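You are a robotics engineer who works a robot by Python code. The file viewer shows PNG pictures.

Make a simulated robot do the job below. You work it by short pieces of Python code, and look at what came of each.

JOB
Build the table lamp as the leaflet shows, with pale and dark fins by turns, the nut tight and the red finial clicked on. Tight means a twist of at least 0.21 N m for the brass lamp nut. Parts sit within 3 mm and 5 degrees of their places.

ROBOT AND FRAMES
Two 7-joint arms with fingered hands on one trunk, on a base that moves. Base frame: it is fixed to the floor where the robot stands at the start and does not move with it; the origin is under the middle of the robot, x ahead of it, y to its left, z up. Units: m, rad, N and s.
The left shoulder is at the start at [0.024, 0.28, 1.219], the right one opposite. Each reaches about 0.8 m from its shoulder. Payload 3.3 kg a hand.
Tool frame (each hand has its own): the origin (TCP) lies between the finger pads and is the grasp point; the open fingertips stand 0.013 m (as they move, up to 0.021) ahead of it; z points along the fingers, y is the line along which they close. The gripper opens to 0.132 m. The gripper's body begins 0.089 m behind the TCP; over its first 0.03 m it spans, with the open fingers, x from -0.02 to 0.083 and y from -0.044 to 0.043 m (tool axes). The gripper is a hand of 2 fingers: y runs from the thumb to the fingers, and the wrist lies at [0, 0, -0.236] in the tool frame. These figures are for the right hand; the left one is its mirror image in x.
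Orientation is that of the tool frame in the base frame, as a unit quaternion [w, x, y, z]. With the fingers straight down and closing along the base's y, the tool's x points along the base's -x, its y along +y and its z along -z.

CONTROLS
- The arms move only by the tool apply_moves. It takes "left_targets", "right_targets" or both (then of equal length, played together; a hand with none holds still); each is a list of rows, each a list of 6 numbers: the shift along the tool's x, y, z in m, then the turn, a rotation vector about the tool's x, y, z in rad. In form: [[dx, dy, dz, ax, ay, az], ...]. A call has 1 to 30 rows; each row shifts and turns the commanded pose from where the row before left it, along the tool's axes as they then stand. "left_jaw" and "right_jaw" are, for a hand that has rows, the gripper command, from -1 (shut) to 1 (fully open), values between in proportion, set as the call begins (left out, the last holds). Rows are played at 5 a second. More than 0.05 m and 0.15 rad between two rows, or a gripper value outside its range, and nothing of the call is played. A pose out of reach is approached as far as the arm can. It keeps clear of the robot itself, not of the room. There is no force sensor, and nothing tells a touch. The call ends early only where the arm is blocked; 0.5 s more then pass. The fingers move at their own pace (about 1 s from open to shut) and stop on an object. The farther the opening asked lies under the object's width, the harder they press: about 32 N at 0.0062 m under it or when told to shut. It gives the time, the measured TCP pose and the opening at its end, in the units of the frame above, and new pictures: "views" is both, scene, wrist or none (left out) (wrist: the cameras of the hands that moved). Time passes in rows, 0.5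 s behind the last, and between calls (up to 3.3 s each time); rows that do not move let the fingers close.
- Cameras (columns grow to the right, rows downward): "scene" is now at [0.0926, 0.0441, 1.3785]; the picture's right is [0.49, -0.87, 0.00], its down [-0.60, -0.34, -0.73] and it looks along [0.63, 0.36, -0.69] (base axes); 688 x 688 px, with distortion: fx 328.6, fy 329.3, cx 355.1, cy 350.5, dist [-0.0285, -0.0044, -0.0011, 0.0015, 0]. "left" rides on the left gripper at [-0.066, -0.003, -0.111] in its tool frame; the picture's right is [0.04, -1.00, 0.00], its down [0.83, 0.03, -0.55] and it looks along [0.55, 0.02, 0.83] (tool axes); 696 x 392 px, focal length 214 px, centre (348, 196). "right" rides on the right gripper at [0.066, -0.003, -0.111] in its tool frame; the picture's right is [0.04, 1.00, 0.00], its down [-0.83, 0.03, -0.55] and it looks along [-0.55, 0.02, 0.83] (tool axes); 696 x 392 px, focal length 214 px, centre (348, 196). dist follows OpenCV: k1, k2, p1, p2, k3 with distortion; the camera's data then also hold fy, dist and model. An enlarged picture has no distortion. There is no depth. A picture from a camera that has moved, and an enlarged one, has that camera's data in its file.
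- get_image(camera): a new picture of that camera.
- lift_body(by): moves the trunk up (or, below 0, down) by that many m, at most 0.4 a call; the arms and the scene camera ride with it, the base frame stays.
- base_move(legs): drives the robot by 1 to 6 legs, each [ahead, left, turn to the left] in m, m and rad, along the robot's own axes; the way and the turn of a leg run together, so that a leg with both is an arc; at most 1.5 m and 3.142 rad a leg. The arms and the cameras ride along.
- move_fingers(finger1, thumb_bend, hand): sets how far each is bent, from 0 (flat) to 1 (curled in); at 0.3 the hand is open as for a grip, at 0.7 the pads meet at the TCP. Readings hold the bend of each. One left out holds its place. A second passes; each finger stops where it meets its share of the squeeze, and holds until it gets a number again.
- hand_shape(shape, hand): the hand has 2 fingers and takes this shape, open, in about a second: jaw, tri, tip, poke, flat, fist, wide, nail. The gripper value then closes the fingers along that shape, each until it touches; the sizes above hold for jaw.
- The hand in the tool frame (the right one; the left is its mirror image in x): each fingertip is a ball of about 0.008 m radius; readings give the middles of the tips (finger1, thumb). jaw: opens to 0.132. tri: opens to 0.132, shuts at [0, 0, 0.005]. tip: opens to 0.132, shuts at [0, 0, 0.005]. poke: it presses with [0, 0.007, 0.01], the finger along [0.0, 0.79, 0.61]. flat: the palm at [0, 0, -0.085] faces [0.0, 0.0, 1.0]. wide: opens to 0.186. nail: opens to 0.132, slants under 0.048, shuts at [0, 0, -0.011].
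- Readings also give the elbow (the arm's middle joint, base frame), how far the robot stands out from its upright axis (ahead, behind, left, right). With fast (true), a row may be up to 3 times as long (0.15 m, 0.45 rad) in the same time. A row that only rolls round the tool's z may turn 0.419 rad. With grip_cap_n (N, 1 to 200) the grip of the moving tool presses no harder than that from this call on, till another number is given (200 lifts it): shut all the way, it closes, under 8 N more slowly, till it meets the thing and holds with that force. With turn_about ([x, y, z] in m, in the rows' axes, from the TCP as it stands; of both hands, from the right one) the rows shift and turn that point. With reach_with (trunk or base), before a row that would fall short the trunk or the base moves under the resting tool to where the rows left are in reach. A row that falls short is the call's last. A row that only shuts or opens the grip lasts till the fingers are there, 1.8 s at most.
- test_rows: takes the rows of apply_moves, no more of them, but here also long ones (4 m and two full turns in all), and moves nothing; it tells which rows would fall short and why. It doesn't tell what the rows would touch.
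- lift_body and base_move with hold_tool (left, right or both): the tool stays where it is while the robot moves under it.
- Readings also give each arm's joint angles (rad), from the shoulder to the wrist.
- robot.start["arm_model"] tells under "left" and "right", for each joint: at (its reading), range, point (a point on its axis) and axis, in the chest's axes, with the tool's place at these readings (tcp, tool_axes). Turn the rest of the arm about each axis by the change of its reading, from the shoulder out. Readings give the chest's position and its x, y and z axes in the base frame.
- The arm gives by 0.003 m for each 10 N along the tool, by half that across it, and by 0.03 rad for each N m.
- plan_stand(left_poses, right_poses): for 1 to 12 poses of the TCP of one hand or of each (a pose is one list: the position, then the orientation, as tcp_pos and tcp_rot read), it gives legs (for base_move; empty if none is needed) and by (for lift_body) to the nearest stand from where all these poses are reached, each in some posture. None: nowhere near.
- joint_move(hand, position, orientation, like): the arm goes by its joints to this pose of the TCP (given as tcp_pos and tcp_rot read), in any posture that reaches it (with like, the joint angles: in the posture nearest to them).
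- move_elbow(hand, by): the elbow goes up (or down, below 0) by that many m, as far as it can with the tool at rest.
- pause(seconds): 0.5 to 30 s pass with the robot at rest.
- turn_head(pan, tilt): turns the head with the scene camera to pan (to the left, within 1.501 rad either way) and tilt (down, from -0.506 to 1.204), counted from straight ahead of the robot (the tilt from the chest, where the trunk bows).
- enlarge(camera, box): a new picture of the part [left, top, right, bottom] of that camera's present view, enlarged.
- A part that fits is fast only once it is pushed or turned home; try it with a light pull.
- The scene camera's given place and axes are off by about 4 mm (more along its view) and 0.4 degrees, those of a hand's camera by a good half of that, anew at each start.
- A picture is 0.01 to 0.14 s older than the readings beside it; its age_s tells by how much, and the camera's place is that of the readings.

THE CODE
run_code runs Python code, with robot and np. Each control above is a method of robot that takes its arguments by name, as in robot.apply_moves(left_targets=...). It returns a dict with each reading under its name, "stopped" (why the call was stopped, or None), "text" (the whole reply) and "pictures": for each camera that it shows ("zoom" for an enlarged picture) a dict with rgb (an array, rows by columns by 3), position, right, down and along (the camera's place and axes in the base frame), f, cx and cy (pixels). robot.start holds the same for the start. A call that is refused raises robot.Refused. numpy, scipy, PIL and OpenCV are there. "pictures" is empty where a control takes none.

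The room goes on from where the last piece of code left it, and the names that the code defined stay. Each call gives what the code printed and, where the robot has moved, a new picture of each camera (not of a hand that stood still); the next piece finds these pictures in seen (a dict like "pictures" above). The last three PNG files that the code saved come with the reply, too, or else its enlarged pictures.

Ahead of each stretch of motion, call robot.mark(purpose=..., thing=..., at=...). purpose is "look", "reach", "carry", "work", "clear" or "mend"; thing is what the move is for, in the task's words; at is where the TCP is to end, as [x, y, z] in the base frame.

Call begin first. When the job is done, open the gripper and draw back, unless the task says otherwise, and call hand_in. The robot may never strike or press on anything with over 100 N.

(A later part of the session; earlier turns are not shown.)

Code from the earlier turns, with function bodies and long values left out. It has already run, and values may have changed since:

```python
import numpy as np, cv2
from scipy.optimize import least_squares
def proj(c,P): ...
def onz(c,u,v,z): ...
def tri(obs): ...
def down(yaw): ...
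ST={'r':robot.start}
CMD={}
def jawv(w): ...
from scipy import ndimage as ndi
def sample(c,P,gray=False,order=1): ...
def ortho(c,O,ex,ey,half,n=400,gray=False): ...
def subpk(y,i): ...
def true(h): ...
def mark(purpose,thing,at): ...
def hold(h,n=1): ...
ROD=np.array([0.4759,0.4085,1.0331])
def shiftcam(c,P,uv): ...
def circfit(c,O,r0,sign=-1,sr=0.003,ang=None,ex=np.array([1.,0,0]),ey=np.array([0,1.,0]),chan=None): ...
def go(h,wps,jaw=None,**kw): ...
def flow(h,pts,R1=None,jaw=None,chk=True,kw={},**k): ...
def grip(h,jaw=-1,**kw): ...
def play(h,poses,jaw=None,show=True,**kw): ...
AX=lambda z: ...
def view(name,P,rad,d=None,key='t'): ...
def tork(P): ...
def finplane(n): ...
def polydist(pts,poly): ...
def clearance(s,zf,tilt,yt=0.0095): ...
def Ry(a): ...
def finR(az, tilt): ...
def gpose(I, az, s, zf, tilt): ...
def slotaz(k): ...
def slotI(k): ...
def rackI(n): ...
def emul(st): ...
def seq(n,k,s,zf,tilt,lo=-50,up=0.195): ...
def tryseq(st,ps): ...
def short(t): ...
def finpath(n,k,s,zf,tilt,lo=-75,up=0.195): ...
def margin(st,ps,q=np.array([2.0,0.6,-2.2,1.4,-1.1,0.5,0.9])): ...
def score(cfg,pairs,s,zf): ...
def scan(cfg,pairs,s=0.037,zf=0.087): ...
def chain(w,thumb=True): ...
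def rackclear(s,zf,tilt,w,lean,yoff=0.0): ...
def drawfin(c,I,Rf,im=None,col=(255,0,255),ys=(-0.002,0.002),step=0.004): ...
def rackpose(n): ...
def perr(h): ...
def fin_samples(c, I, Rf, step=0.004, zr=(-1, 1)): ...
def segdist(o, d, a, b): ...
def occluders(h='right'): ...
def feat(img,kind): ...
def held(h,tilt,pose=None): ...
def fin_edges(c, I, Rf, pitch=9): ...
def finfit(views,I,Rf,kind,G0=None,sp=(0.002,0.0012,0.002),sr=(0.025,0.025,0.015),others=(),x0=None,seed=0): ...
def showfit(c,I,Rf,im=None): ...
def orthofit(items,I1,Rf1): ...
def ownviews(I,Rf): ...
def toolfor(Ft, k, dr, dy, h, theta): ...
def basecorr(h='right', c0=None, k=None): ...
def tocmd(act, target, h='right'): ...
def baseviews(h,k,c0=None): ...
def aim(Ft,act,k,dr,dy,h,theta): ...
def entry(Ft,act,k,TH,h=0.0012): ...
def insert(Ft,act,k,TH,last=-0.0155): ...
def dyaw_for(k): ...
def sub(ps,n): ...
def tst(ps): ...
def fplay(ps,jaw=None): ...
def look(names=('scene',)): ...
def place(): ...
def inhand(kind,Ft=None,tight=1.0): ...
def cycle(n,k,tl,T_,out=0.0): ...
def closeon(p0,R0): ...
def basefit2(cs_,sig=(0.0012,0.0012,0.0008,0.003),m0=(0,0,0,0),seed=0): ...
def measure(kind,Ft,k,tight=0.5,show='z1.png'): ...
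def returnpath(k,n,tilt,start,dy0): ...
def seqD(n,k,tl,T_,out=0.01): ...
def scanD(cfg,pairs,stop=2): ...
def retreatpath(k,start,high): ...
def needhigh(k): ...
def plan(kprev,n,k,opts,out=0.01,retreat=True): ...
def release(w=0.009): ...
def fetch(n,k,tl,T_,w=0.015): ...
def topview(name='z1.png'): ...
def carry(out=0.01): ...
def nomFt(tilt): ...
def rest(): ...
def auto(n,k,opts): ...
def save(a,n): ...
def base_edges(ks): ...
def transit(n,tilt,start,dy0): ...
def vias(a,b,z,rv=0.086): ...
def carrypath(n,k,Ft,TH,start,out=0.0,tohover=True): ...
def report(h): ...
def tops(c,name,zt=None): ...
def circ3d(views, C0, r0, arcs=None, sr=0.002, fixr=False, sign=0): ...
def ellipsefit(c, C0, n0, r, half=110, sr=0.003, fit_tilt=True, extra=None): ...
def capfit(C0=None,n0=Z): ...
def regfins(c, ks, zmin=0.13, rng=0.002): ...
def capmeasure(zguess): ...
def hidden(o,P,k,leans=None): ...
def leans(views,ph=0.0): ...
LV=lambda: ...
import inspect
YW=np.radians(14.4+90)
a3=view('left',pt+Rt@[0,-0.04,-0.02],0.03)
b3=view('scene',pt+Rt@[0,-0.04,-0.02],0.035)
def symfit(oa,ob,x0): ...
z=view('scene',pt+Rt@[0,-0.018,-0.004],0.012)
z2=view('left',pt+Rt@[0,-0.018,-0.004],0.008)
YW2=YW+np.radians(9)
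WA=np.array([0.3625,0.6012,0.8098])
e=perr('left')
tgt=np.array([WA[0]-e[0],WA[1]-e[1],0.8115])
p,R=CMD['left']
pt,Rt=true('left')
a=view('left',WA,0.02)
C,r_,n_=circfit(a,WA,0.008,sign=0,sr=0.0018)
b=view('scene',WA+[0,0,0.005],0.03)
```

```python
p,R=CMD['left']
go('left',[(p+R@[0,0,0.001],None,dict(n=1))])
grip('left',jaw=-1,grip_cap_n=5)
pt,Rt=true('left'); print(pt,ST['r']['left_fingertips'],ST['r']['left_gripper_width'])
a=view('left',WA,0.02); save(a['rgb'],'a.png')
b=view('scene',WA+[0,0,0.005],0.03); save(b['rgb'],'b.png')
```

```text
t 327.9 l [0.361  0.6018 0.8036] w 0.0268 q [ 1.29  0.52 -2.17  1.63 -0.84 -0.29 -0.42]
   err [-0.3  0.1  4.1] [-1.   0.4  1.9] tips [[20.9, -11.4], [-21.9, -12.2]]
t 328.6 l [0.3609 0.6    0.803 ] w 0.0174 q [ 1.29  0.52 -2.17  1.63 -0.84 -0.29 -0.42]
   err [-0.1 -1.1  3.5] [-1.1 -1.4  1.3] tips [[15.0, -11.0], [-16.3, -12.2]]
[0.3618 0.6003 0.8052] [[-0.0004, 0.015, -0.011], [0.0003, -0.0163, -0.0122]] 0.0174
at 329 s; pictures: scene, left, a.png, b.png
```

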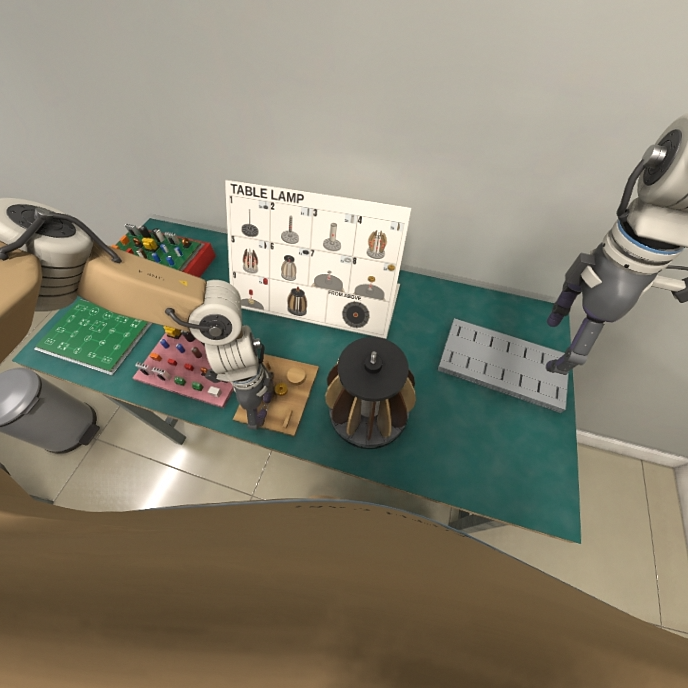

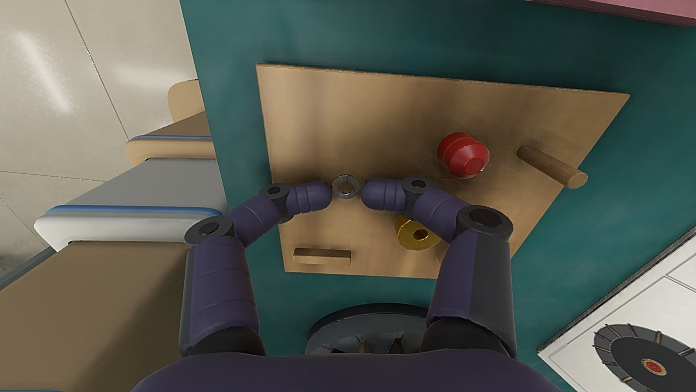

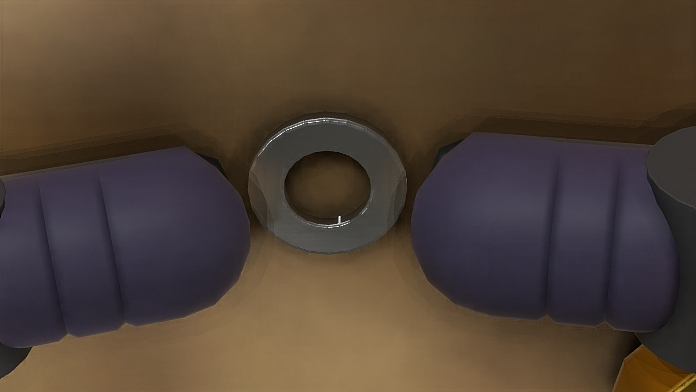

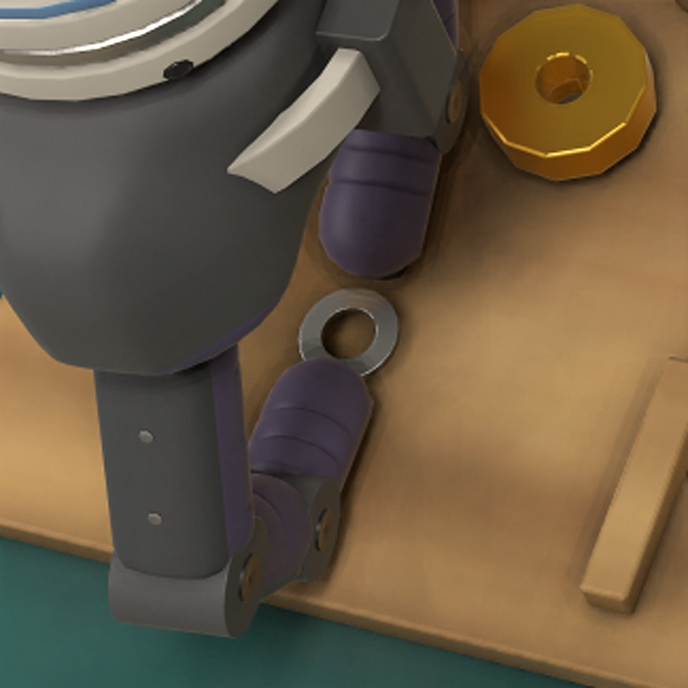

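```python
r=play('left',hold('left',3),show='left'); report('left')
pt,Rt=true('left'); print(pt,ST['r']['left_fingertips'],ST['r']['left_gripper_width'])
a=view('left',WA,0.02); save(a['rgb'],'a.png')
b=view('scene',WA+[0,0,0.005],0.03); save(b['rgb'],'b.png')
```

```text
t 329.5 l [0.3608 0.5999 0.8027] w 0.0102 q [ 1.29  0.52 -2.17  1.63 -0.84 -0.29 -0.42]
   err [-0.2 -1.1  3.3] [-1.2 -1.5  1. ] tips [[11.3, -11.1], [-14.8, -11.7]]
[0.3618 0.6003 0.805 ] [[0.0002, 0.0113, -0.0111], [0.0002, -0.0148, -0.0117]] 0.0102
at 330 s; pictures: scene, left, a.png, b.png
```

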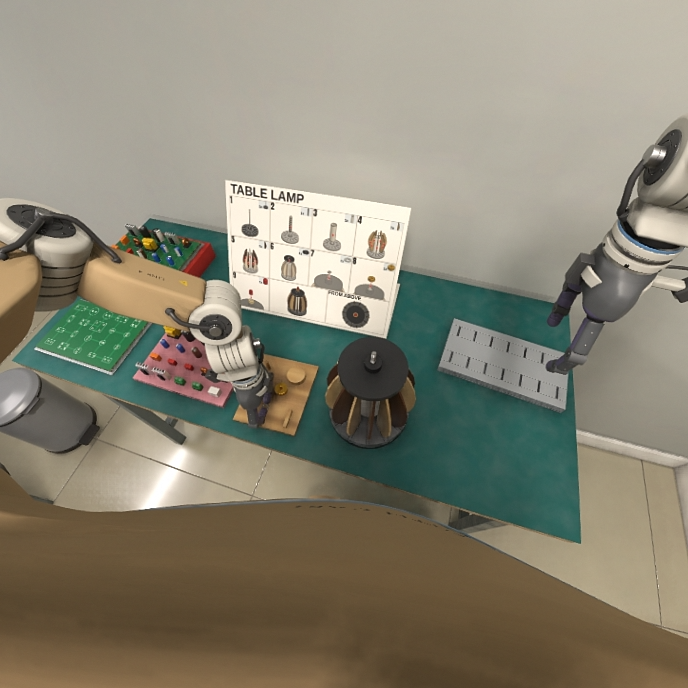

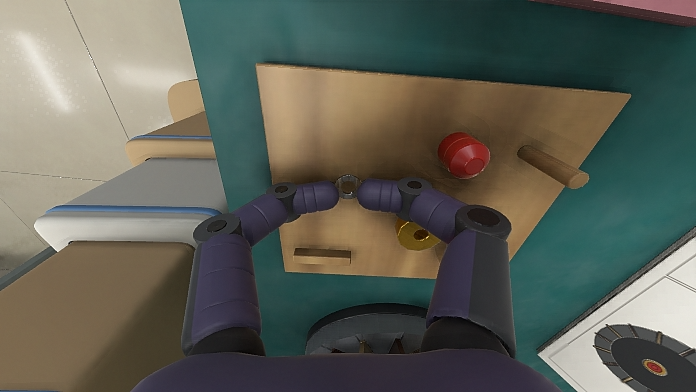

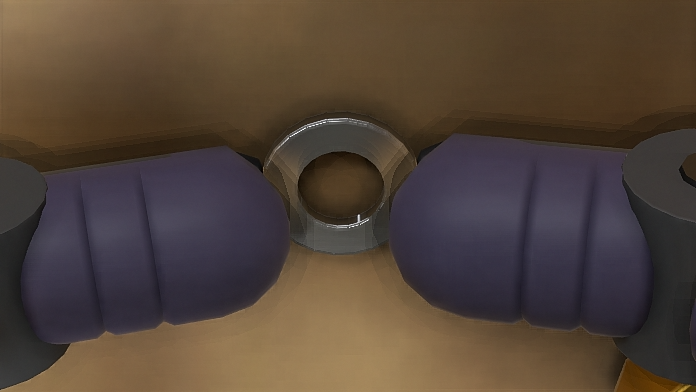

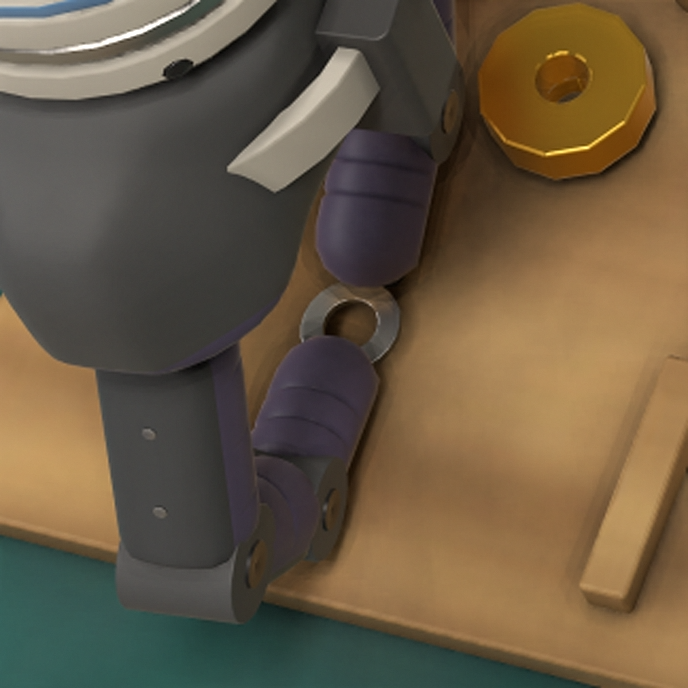

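```python
mark('carry','washer',[ROD[0],ROD[1],1.008])
p,R=CMD['left']
go('left',[(p+[0,0,0.04],None,dict(n=5))])
pt,Rt=true('left'); print(pt,ST['r']['left_fingertips'],ST['r']['left_gripper_width'])
Cw=pt+Rt@[0,-0.0015,-0.004]
a=view('left',Cw,0.015); save(a['rgb'],'a.png')
b=view('scene',Cw,0.025); save(b['rgb'],'b.png')
```

```text
t 330.9 l [0.3624 0.6015 0.8426] w 0.0089 q [ 1.38  0.56 -2.13  1.77 -0.94 -0.29 -0.35]
   err [-1.6 -1.   1.4] [0.4 0.1 0.9] tips [[11.3, -11.1], [-15.2, -11.3]]
[0.3604 0.6004 0.8431] [[0.0002, 0.0113, -0.0111], [0.0, -0.0152, -0.0113]] 0.0089
at 331 s; pictures: scene, left, a.png, b.png
```

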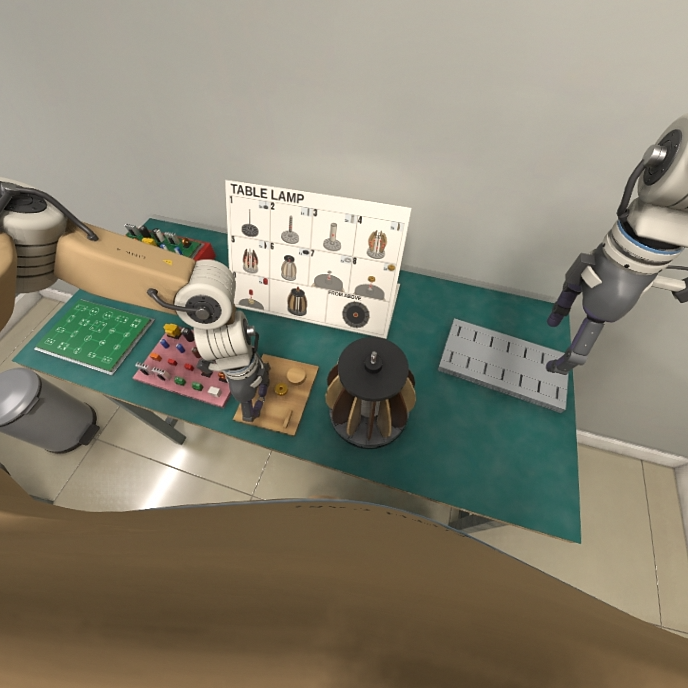

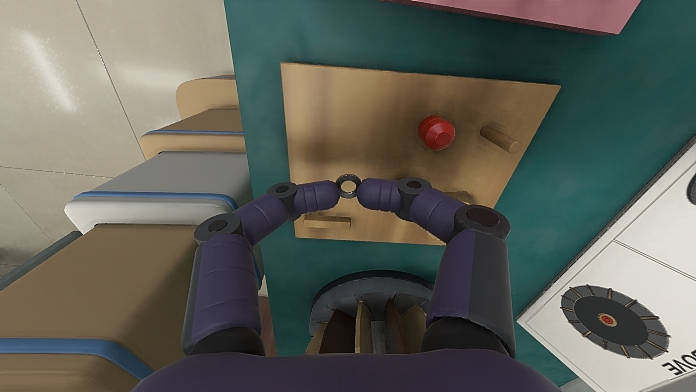

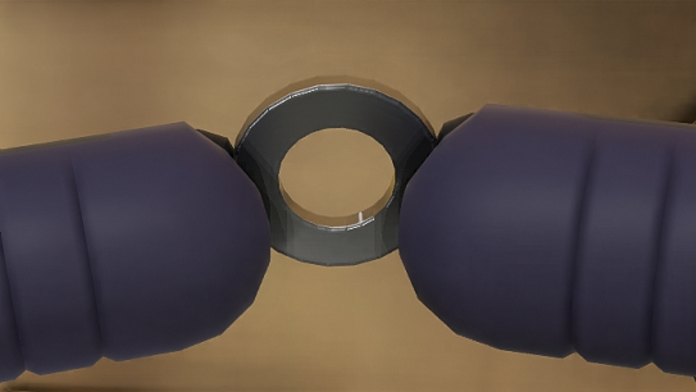

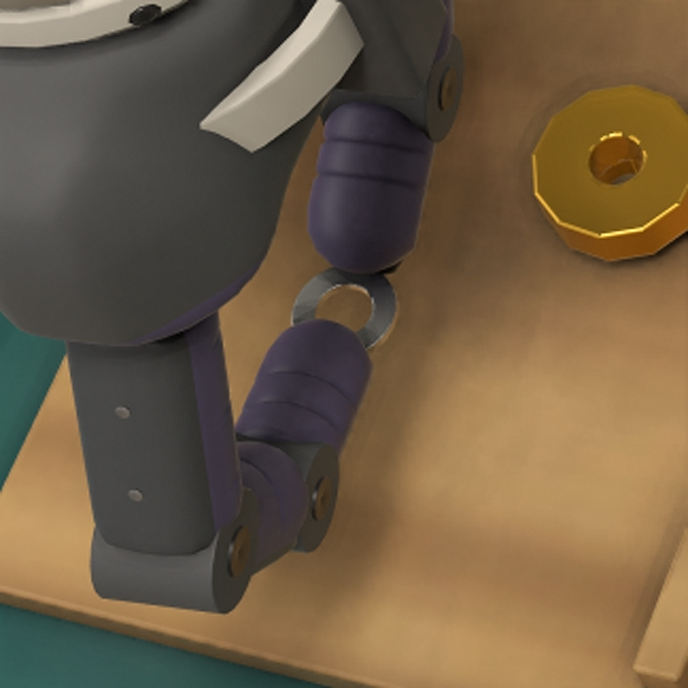

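```python
def washer_tool(z=-0.0042):
    pt,Rt=true('left'); Cw=pt+Rt@[0,-0.0015,z]; a=view('left',Cw,0.015)
    ang=np.r_[np.linspace(-0.8,0.8,25),np.pi+np.linspace(-0.8,0.8,25)]
    C,r_,n_=circfit(a,Cw,0.008,sign=0,sr=0.0014,ang=ang,ex=Rt[:,0],ey=Rt[:,1])
    C2,r2,n2=circfit(a,Cw,0.0043,sign=0,sr=0.0014,ex=Rt[:,0],ey=Rt[:,1])
    print('outer',(Rt.T@(C-pt)*1000).round(2),round(r_*1000,2),n_,'inner',(Rt.T@(C2-pt)*1000).round(2),round(r2*1000,2),n2)
    return Rt.T@((C+C2)/2-pt)
wt=washer_tool()
p,R=CMD['left']
goal=ROD+[0,0,0.011]-R@wt
flow('left',[[p[0]+0.012,p[1]-0.02,1.05],[goal[0]-0.02,goal[1]+0.035,1.075],goal],vmax=0.035,acc=0.008,rad=0.07,v1=0.004)
wt=washer_tool()
pt,Rt=true('left')
a=view('left',ROD+[0,0,0.005],0.018); save(a['rgb'],'a.png')
b=view('right',ROD+[0,0,0.005],0.018); save(b['rgb'],'b.png')
c=view('scene',ROD+[0,0,0.0],0.03); save(c['rgb'],'c.png')
```

```text
outer [-0.04 -2.08 -4.2 ] 7.88 46 inner [-0.21 -1.99 -4.2 ] 4.4 67
t 335.0 l [0.474  0.4066 1.0384] w 0.0088 q [ 1.87 -0.09 -1.95  1.57 -1.16  0.3   0.16]
   err [-1.  -1.7 -0.2] [-0.1 -1.  -1.5] tips [[11.3, -11.1], [-14.3, -11.4]]
outer [-0.21 -2.48 -4.2 ] 8.18 40 inner [-0.19 -2.13 -4.2 ] 4.35 65
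at 335 s; pictures: scene, left, a.png, b.png, c.png
```

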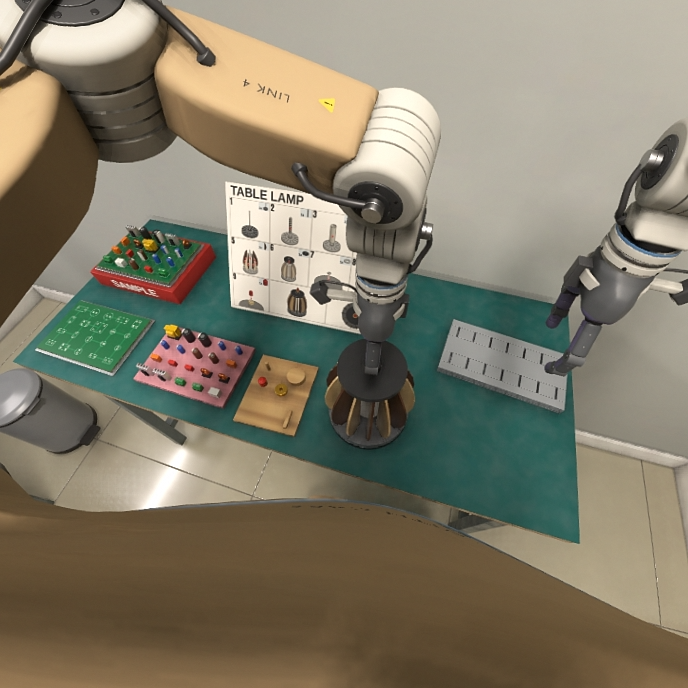

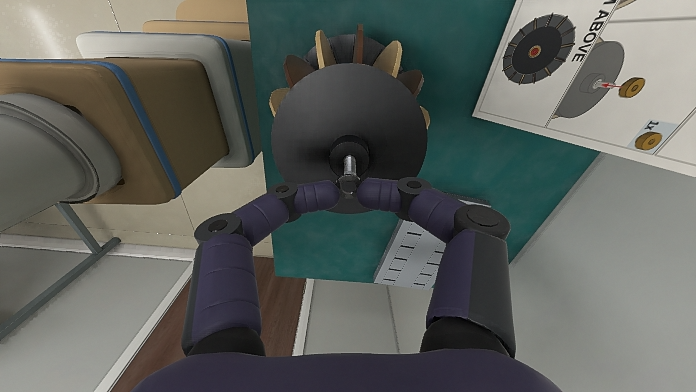

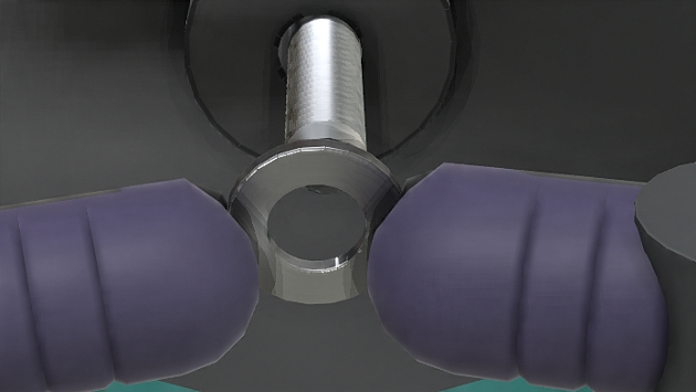

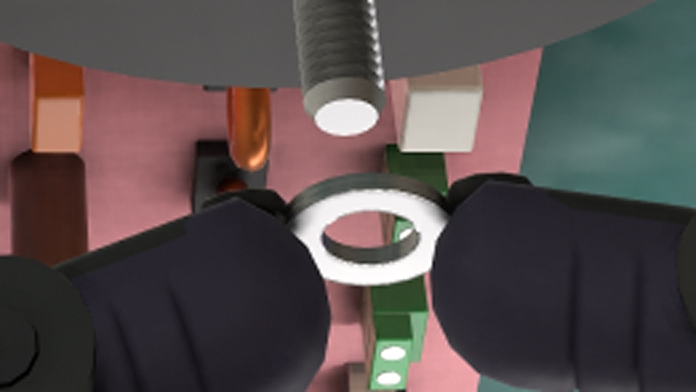

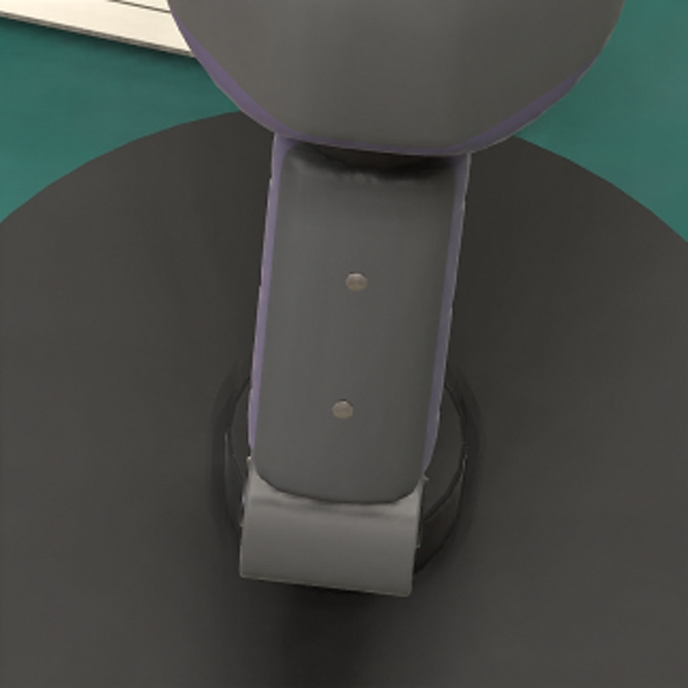

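```python
import cv2
def overlay(c,circles,name,scale=2):
    im=cv2.resize(np.ascontiguousarray(c['rgb']),None,fx=scale,fy=scale,interpolation=cv2.INTER_CUBIC)
    for C,r_,col in circles:
        an=np.linspace(0,2*np.pi,48,endpoint=False); P=np.array(C)+r_*np.c_[np.cos(an),np.sin(an),0*an]
        for u,v in proj(c,P): cv2.circle(im,(int((u+.5)*scale),int((v+.5)*scale)),1,col,-1)
    if name: save(im,name)
    return im
a=view('left',ROD+[0,0,0.005],0.012); b=view('right',ROD+[0,0,0.005],0.016)
Cw=pt+Rt@[-0.0002,-0.0021,-0.0042]; print(Cw,Cw-ROD)
cs=[(ROD,0.003,(255,0,0)),(ROD-[0,0,0.002],0.004,(255,255,0)),(AX(1.006),0.004,(255,255,0)),(Cw,0.008,(0,255,0)),(Cw,0.0042,(0,255,0))]
overlay(a,cs,'a.png');overlay(b,cs,'b.png');
```

```text
[0.4749 0.4069 1.0439] [-0.001  -0.0016  0.0108]
at 335 s; pictures: a.png, b.png
```

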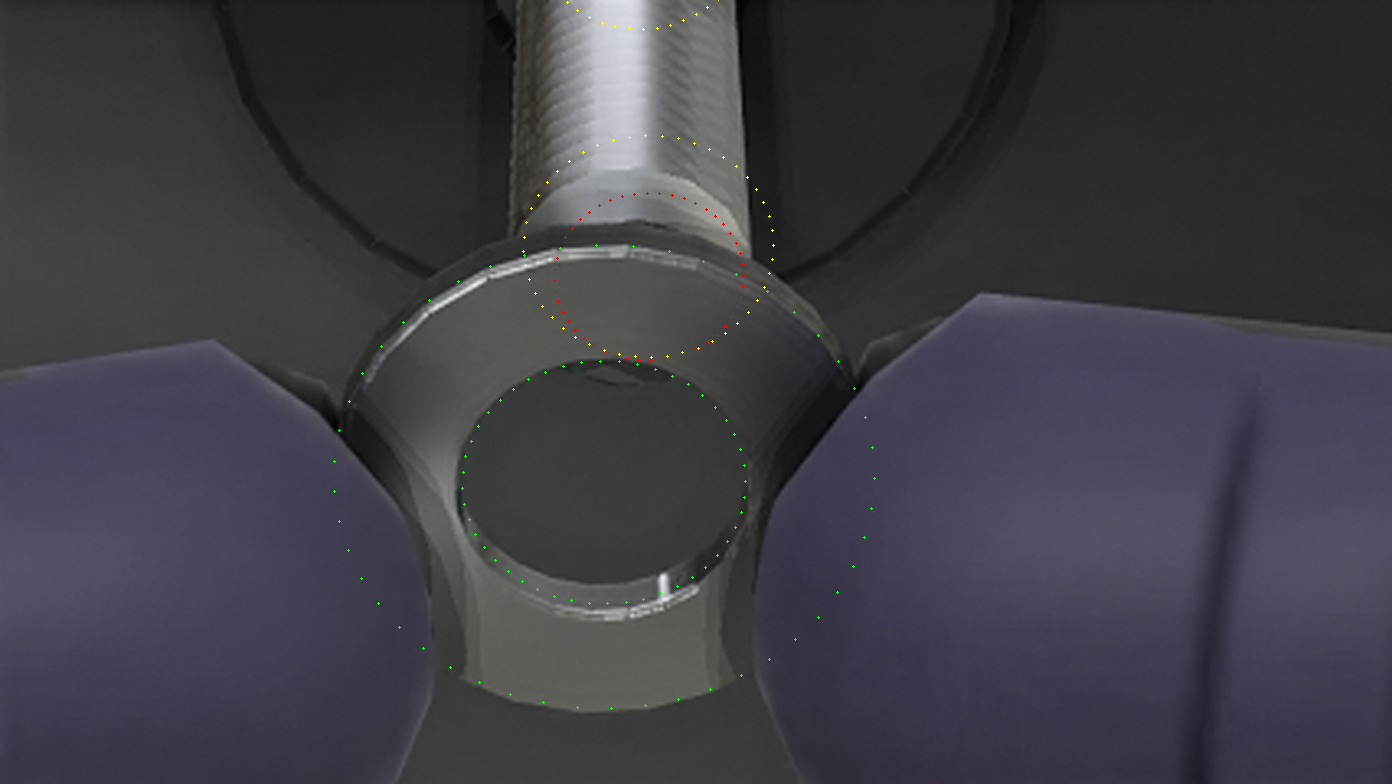

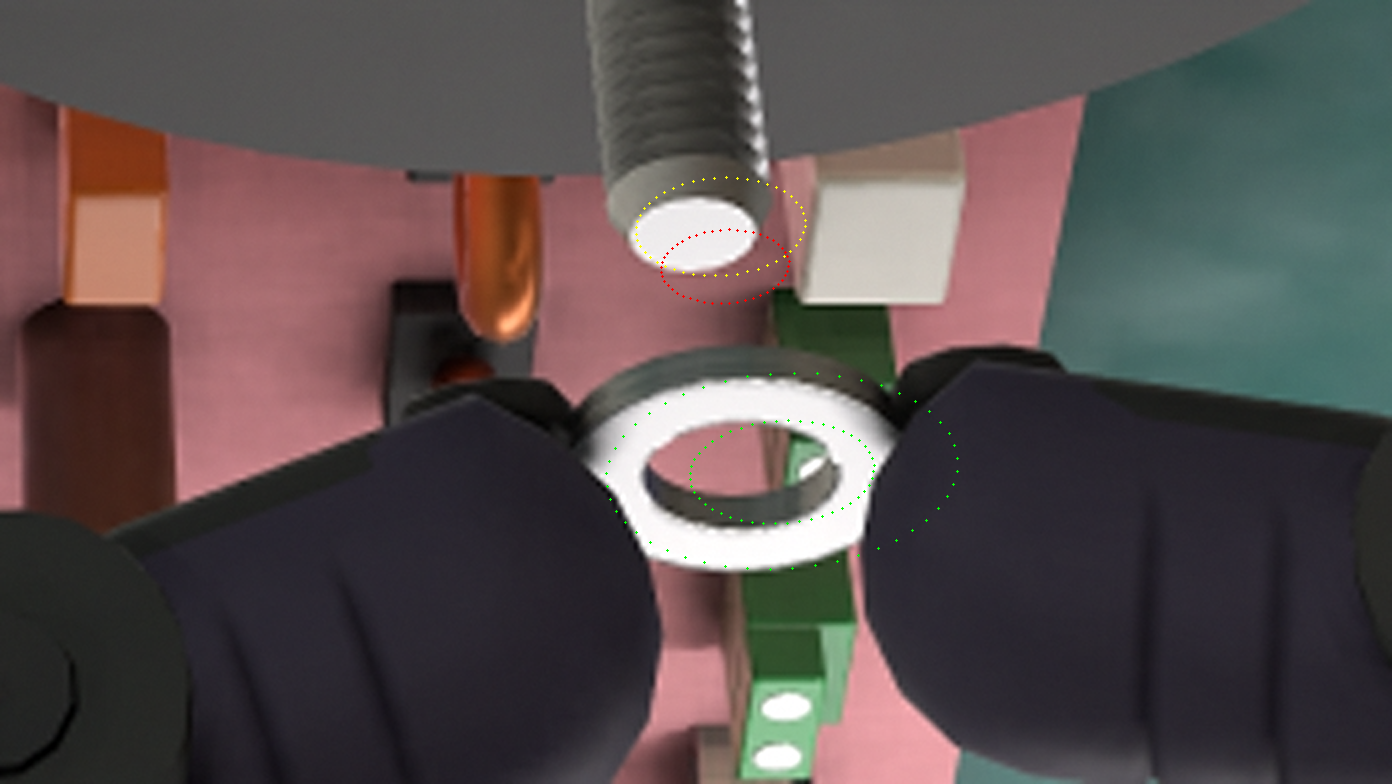

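```python
h2=lambda u,v:(u/2-.5,v/2-.5)
Pr,e1=tri([(a,*h2(632,303)),(b,*h2(693,234))]); Pw,e2=tri([(a,*h2(604,485)),(b,*h2(741,474))])
print(Pr,e1,Pw,e2,(Pw-Pr)*1000,(Rt.T@(Pw-Pr))*1000)
a_=shiftcam(a,ROD,h2(632,303)); b_=shiftcam(b,ROD,h2(693,234))
Pw2,e=tri([(a_,*h2(604,485)),(b_,*h2(741,474))]); print((Pw2-ROD)*1000,e)
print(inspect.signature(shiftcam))
```

```text
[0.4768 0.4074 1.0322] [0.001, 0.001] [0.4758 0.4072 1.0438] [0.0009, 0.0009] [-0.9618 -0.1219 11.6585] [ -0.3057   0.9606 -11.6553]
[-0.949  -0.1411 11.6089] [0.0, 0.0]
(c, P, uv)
at 335 s; pictures: none, as the robot has not moved
```

```python
p,R=CMD['left']
go('left',[(p+[0.001,0.0002,-0.004],None,dict(n=2)),(p+[0.001,0.0002,-0.0083],None,dict(n=2))])
pt,Rt=true('left')
a=view('left',ROD+[0,0,0.002],0.012); b=view('right',ROD+[0,0,0.002],0.016)
overlay(a,[],'a.png');overlay(b,[],'b.png');
```

```text
t 336.1 l [0.4751 0.4062 1.0305] w 0.0088 q [ 1.86 -0.1  -1.96  1.56 -1.16  0.28  0.15]
   err [ 0.5 -1.   0.4] [ 0.  -1.6 -1.1] tips [[11.3, -11.1], [-14.3, -11.4]]
at 336 s; pictures: scene, left, a.png, b.png
```

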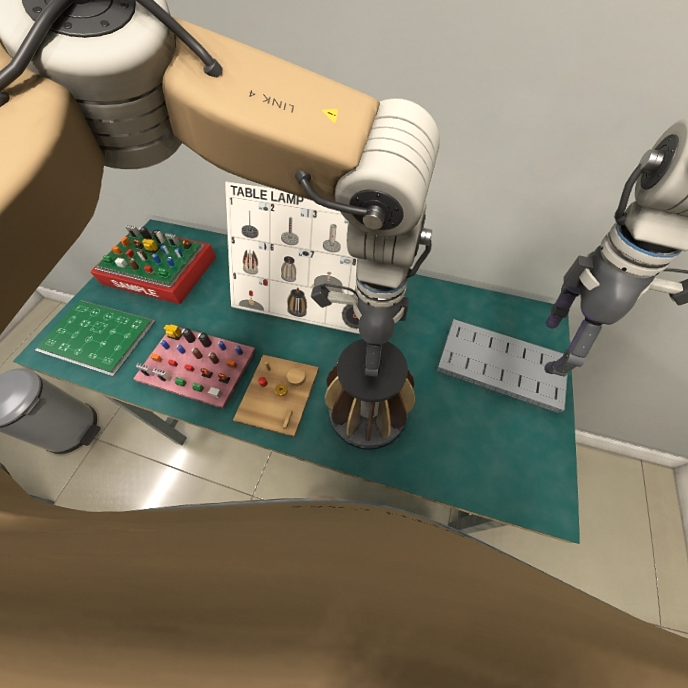

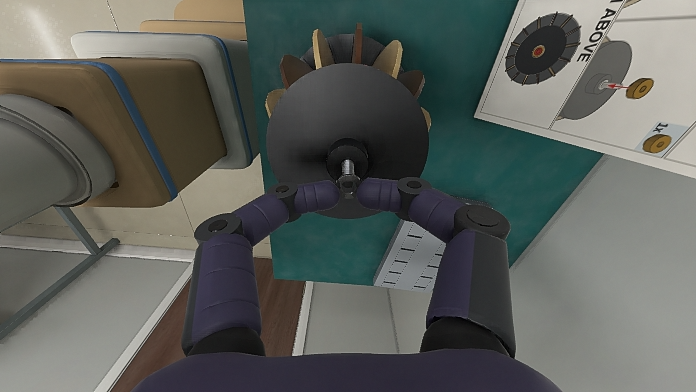

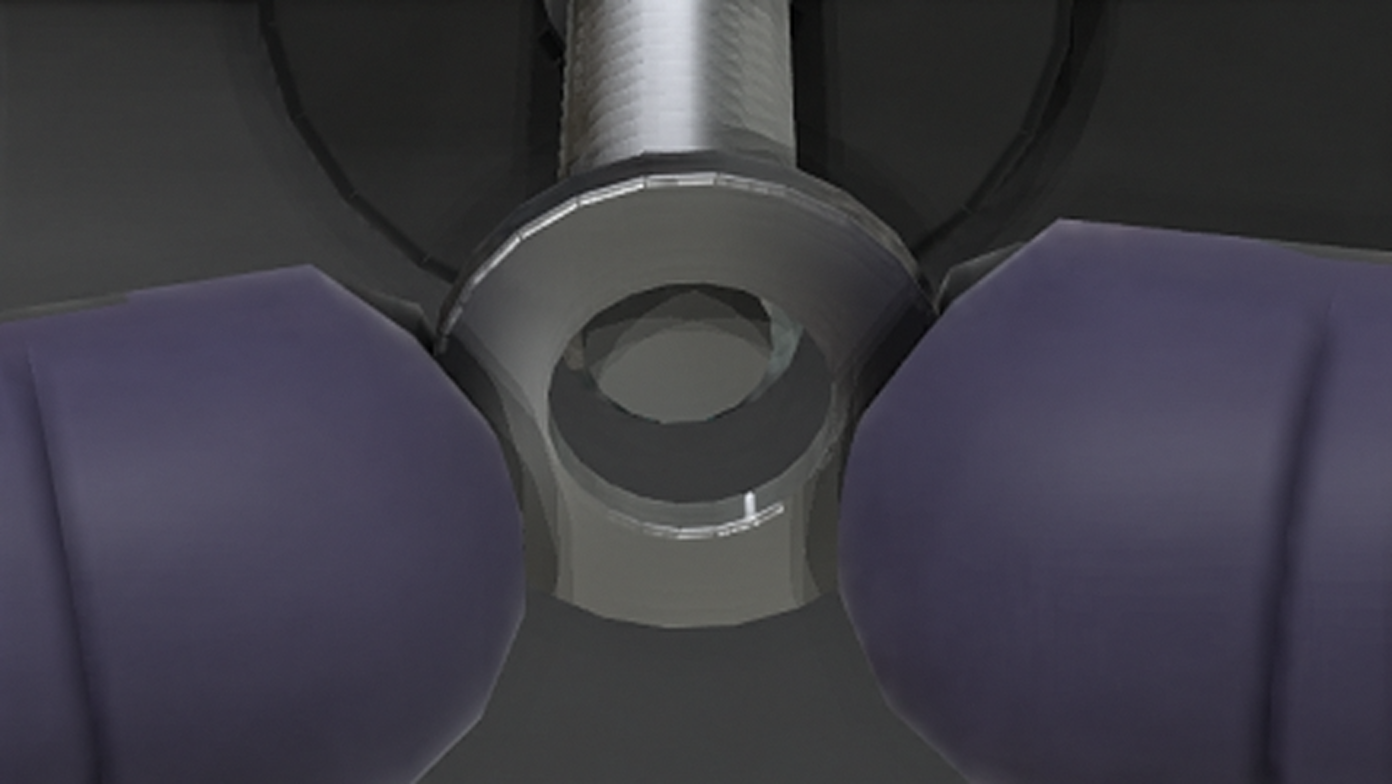

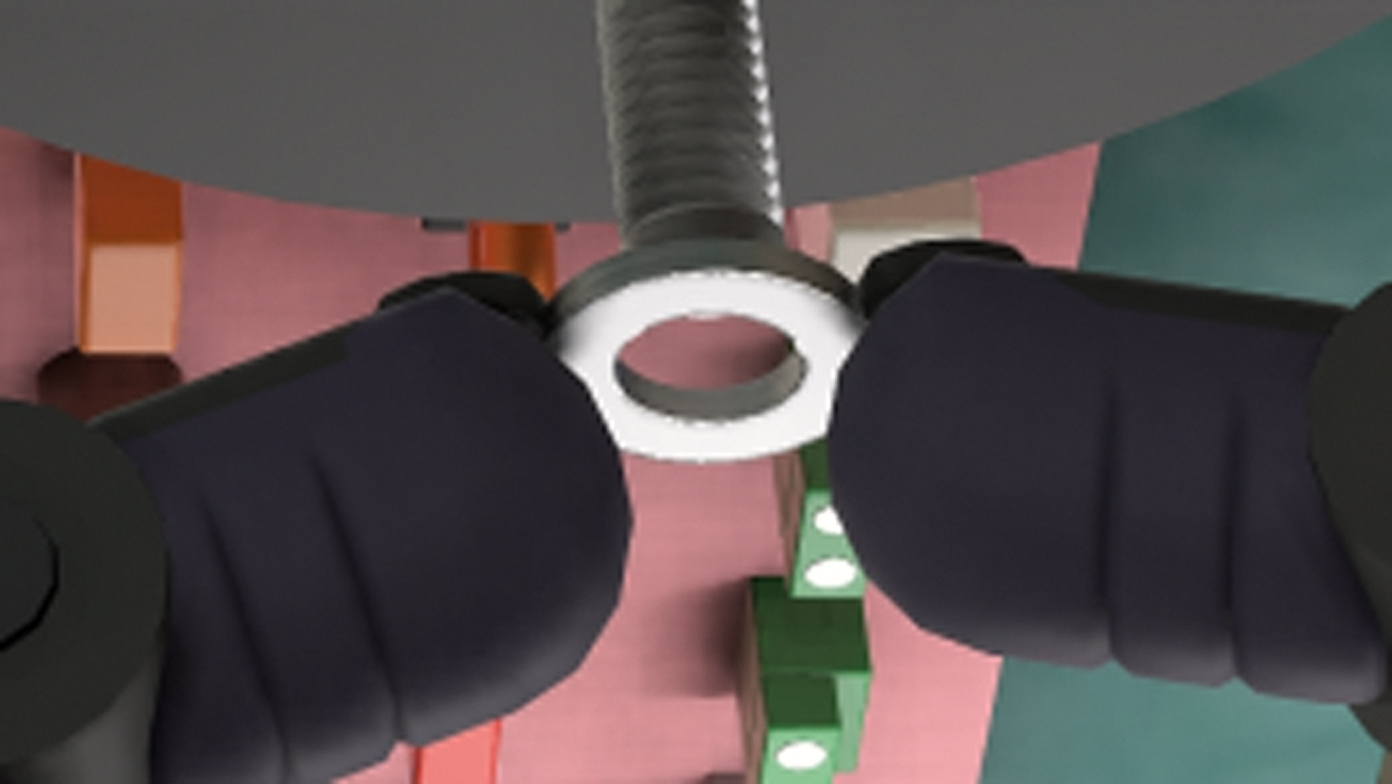

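```python
a_=shiftcam(a,ROD,h2(678,341)); b_=shiftcam(b,ROD,h2(706,281))
Pw2,e=tri([(a_,*h2(690,409)),(b_,*h2(710,367))]); d=Pw2-ROD; print(d*1000,e)
if np.linalg.norm(d[:2])<0.0006:
    p,R=CMD['left']; q=p-np.r_[d[:2]*0.5,0]
    go('left',[(q+[0,0,-0.008],None,dict(n=4)),(q+[0,0,-0.022],None,dict(n=4))])
    pt,Rt=true('left'); print(pt)
    a=view('left',AX(1.015),0.018); b=view('right',AX(1.015),0.022)
    save(a['rgb'],'a.png'); save(b['rgb'],'b.png')
```

```text
[0.2836 0.171  4.2081] [0.0001, 0.0001]
t 338.0 l [0.4741 0.4082 1.0104] w 0.0088 q [ 1.81 -0.1  -1.99  1.54 -1.13  0.24  0.14]
   err [-0.9  0.2  2.2] [-0.8  0.5  0.8] tips [[11.3, -11.1], [-14.3, -11.4]]
[0.4741 0.4078 1.0118]
at 338 s; pictures: scene, left, a.png, b.png
```

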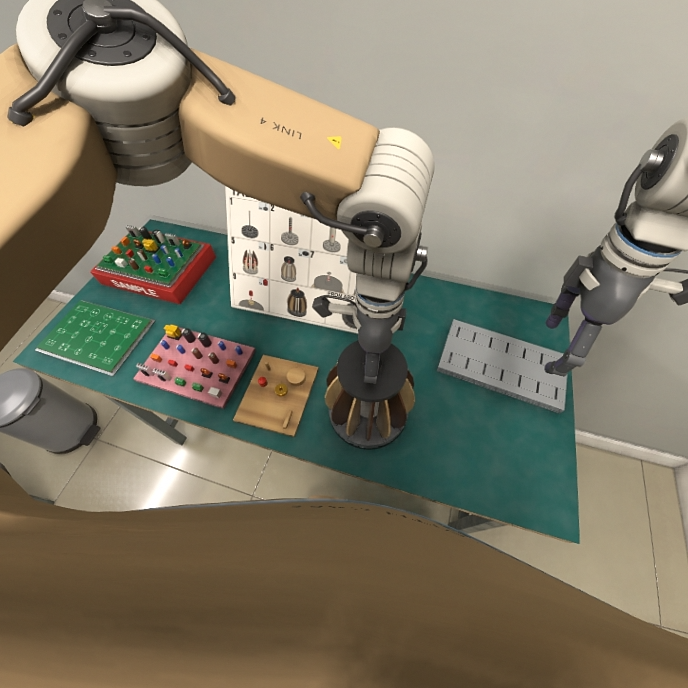

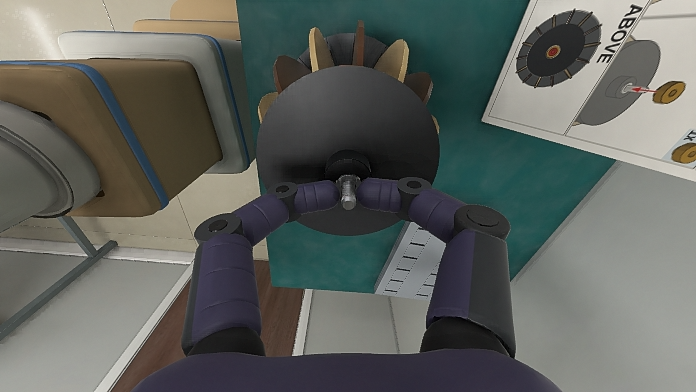

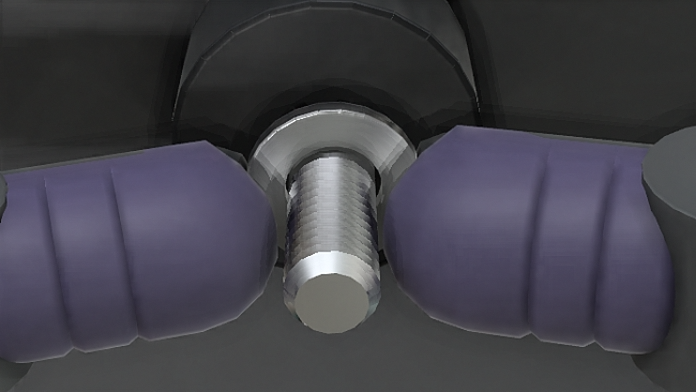

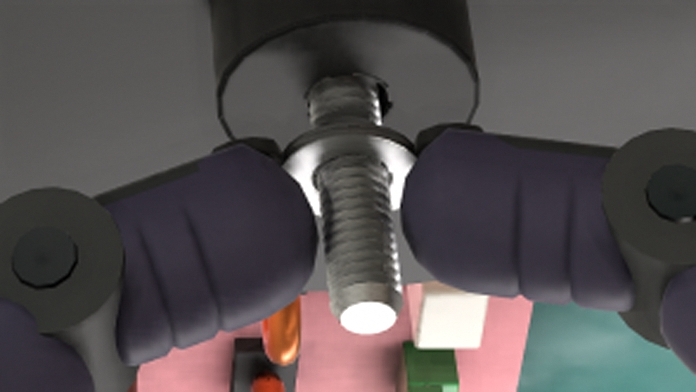

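```python
p,R=CMD['left']
go('left',[(p+[0.0004,0,-0.0055],None,dict(n=2))])
p,R=CMD['left']
mark('clear','washer',[p[0],p[1],1.065])
grip('left',jaw=jawv(0.034),grip_cap_n=200)
print(ST['r']['left_fingertips'])
flow('left',[[p[0],p[1],1.065]],v1=0.015)
a=view('left',AX(1.015),0.022); b=view('right',AX(1.015),0.022); c=view('scene',AX(1.012),0.025)
save(a['rgb'],'a.png'); save(b['rgb'],'b.png')
Pn=np.array([0.4121,0.5942,0.823])
s=view('scene',Pn,0.07); save(s['rgb'],'c.png')
```

```text
t 338.7 l [0.4747 0.4079 1.0064] w 0.0088 q [ 1.79 -0.11 -2.    1.53 -1.13  0.23  0.14]
   err [-0.8 -0.1  1.8] [-0.6  0.2  2.3] tips [[11.3, -11.1], [-14.3, -11.4]]
t 340.1 l [0.4748 0.4082 1.0061] w 0.0317 q [ 1.79 -0.11 -2.    1.53 -1.13  0.23  0.14]
   err [-0.6  0.2  1.5] [-0.5  0.5  2. ] tips [[24.6, -11.1], [-26.1, -11.3]]
[[-0.0006, 0.0246, -0.0111], [0.0001, -0.0261, -0.0113]]
t 341.1 l [0.475  0.4063 1.0667] w 0.0317 q [ 1.92 -0.08 -1.91  1.57 -1.21  0.35  0.15]
   err [-0.3 -0.3  2.8] [-0.3 -1.4  1.7] tips [[24.6, -11.1], [-26.1, -11.3]]
at 341 s; pictures: scene, left, a.png, b.png, c.png
```

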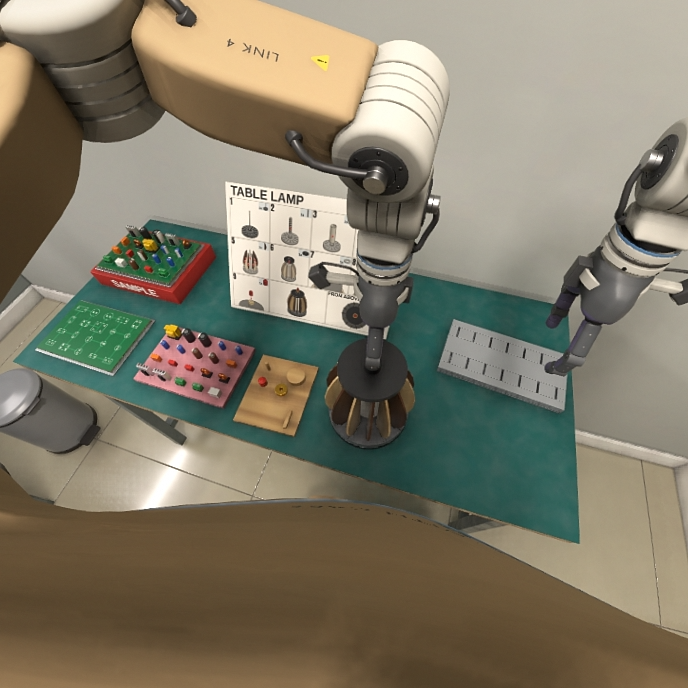

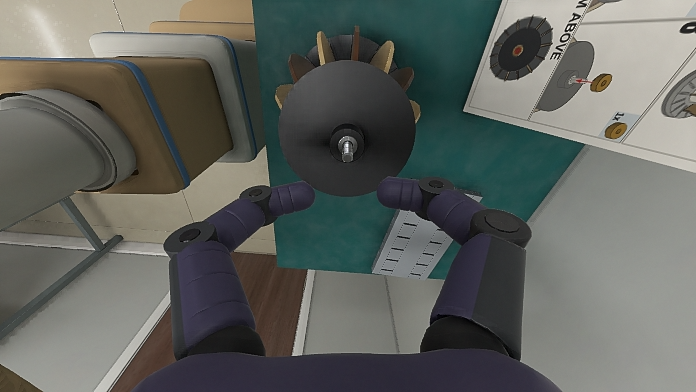

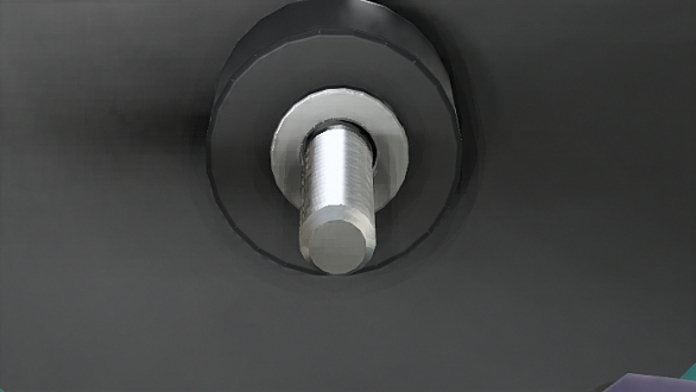

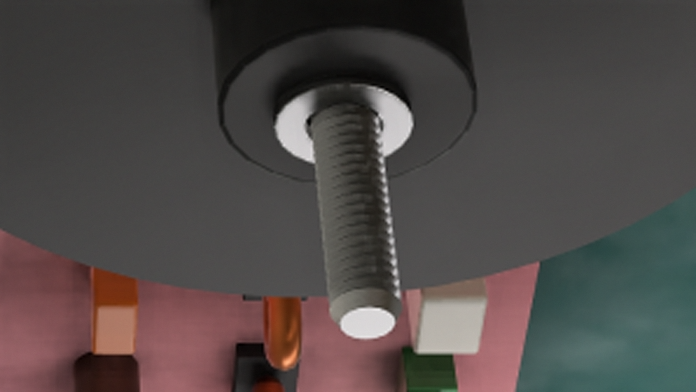

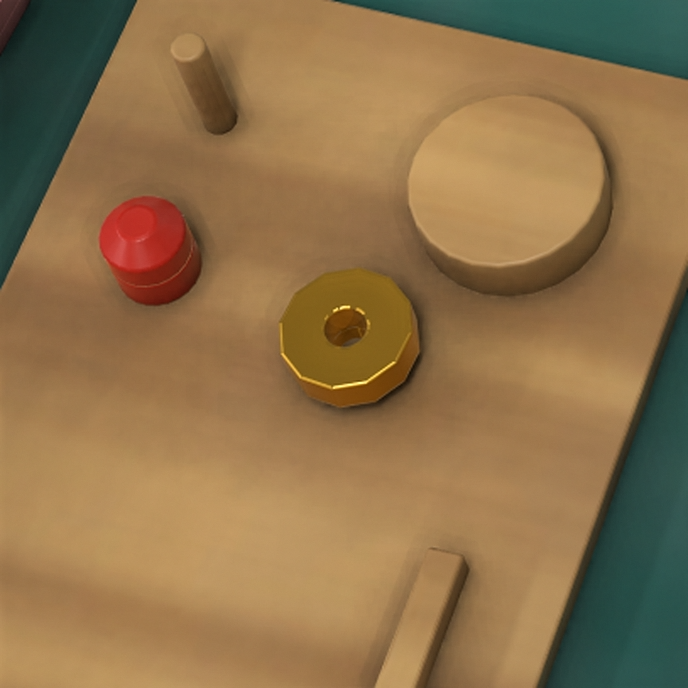

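```python
def nutfit(c,C0,r0=0.0135,arc=None,sr=0.0018):
    an=np.linspace(0,2*np.pi,240,endpoint=False) if arc is None else arc; rr=np.arange(r0-sr,r0+sr,0.00005); pts=[]
    for a_ in an:
        e=np.array([np.cos(a_),np.sin(a_),0]); I=sample(c,(C0+rr[:,None]*e)[None])[0]
        gd=np.linalg.norm(ndi.gaussian_filter1d(np.log(I+10),3,axis=0,order=1),axis=1); i=gd.argmax()
        if 2<i<len(rr)-3: pts.append((rr[0]+5e-5*subpk(gd,i))*e[:2])
    pts=np.array(pts); best=None
    for ph in np.radians([0,7.5,15,22.5]):
        def f(x):
            d=pts-x[:2]; a_=np.arctan2(d[:,1],d[:,0]); da=(a_-x[3]+np.pi/12)%(np.pi/6)-np.pi/12
            return (np.linalg.norm(d,axis=1)*np.cos(da)-x[2])/0.0001
        s_=least_squares(f,[0,0,r0,ph],loss='cauchy',x_scale=[1e-3,1e-3,1e-3,0.1])
        if best is None or s_.cost<best.cost: best=s_
    x=best.x; return C0+[x[0],x[1],0],x[2],np.degrees(x[3])%30,int((np.abs(best.fun)<2).sum()),len(pts)
s2=view('scene',Pn,0.03)
print(nutfit(s2,Pn))
im=ortho(s2,Pn,np.array([1.,0,0]),np.array([0,-1.,0]),0.02,n=600); save(im.astype(np.uint8),'a.png')
print('finial',onz(s,136,222,0.8287),'peg',onz(s,188,47,0.838),'disc',onz(s,507,178,0.820),onz(s,507,294,0.808),onz(s,507,261,0.82))
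print(circfit(s,onz(s,507,178,0.820),0.02,sign=0,sr=0.003))
z=robot.enlarge(camera='left',box=[560,50,660,150]); save(z['pictures']['zoom']['rgb'],'b.png')
```

```text
(array([0.4117, 0.594 , 0.823 ]), np.float64(0.013436911793469468), np.float64(10.839506307620306), 166, 240)
finial [0.4071 0.6439 0.8287] peg [0.4427 0.6562 0.838 ] disc [0.4583 0.5875 0.82  ] [0.44   0.5763 0.808 ] [0.4423 0.5758 0.82  ]
(array([0.4579, 0.5876, 0.82  ]), np.float64(0.020716629811909106), 88)
at 341 s; pictures: a.png, b.png
```

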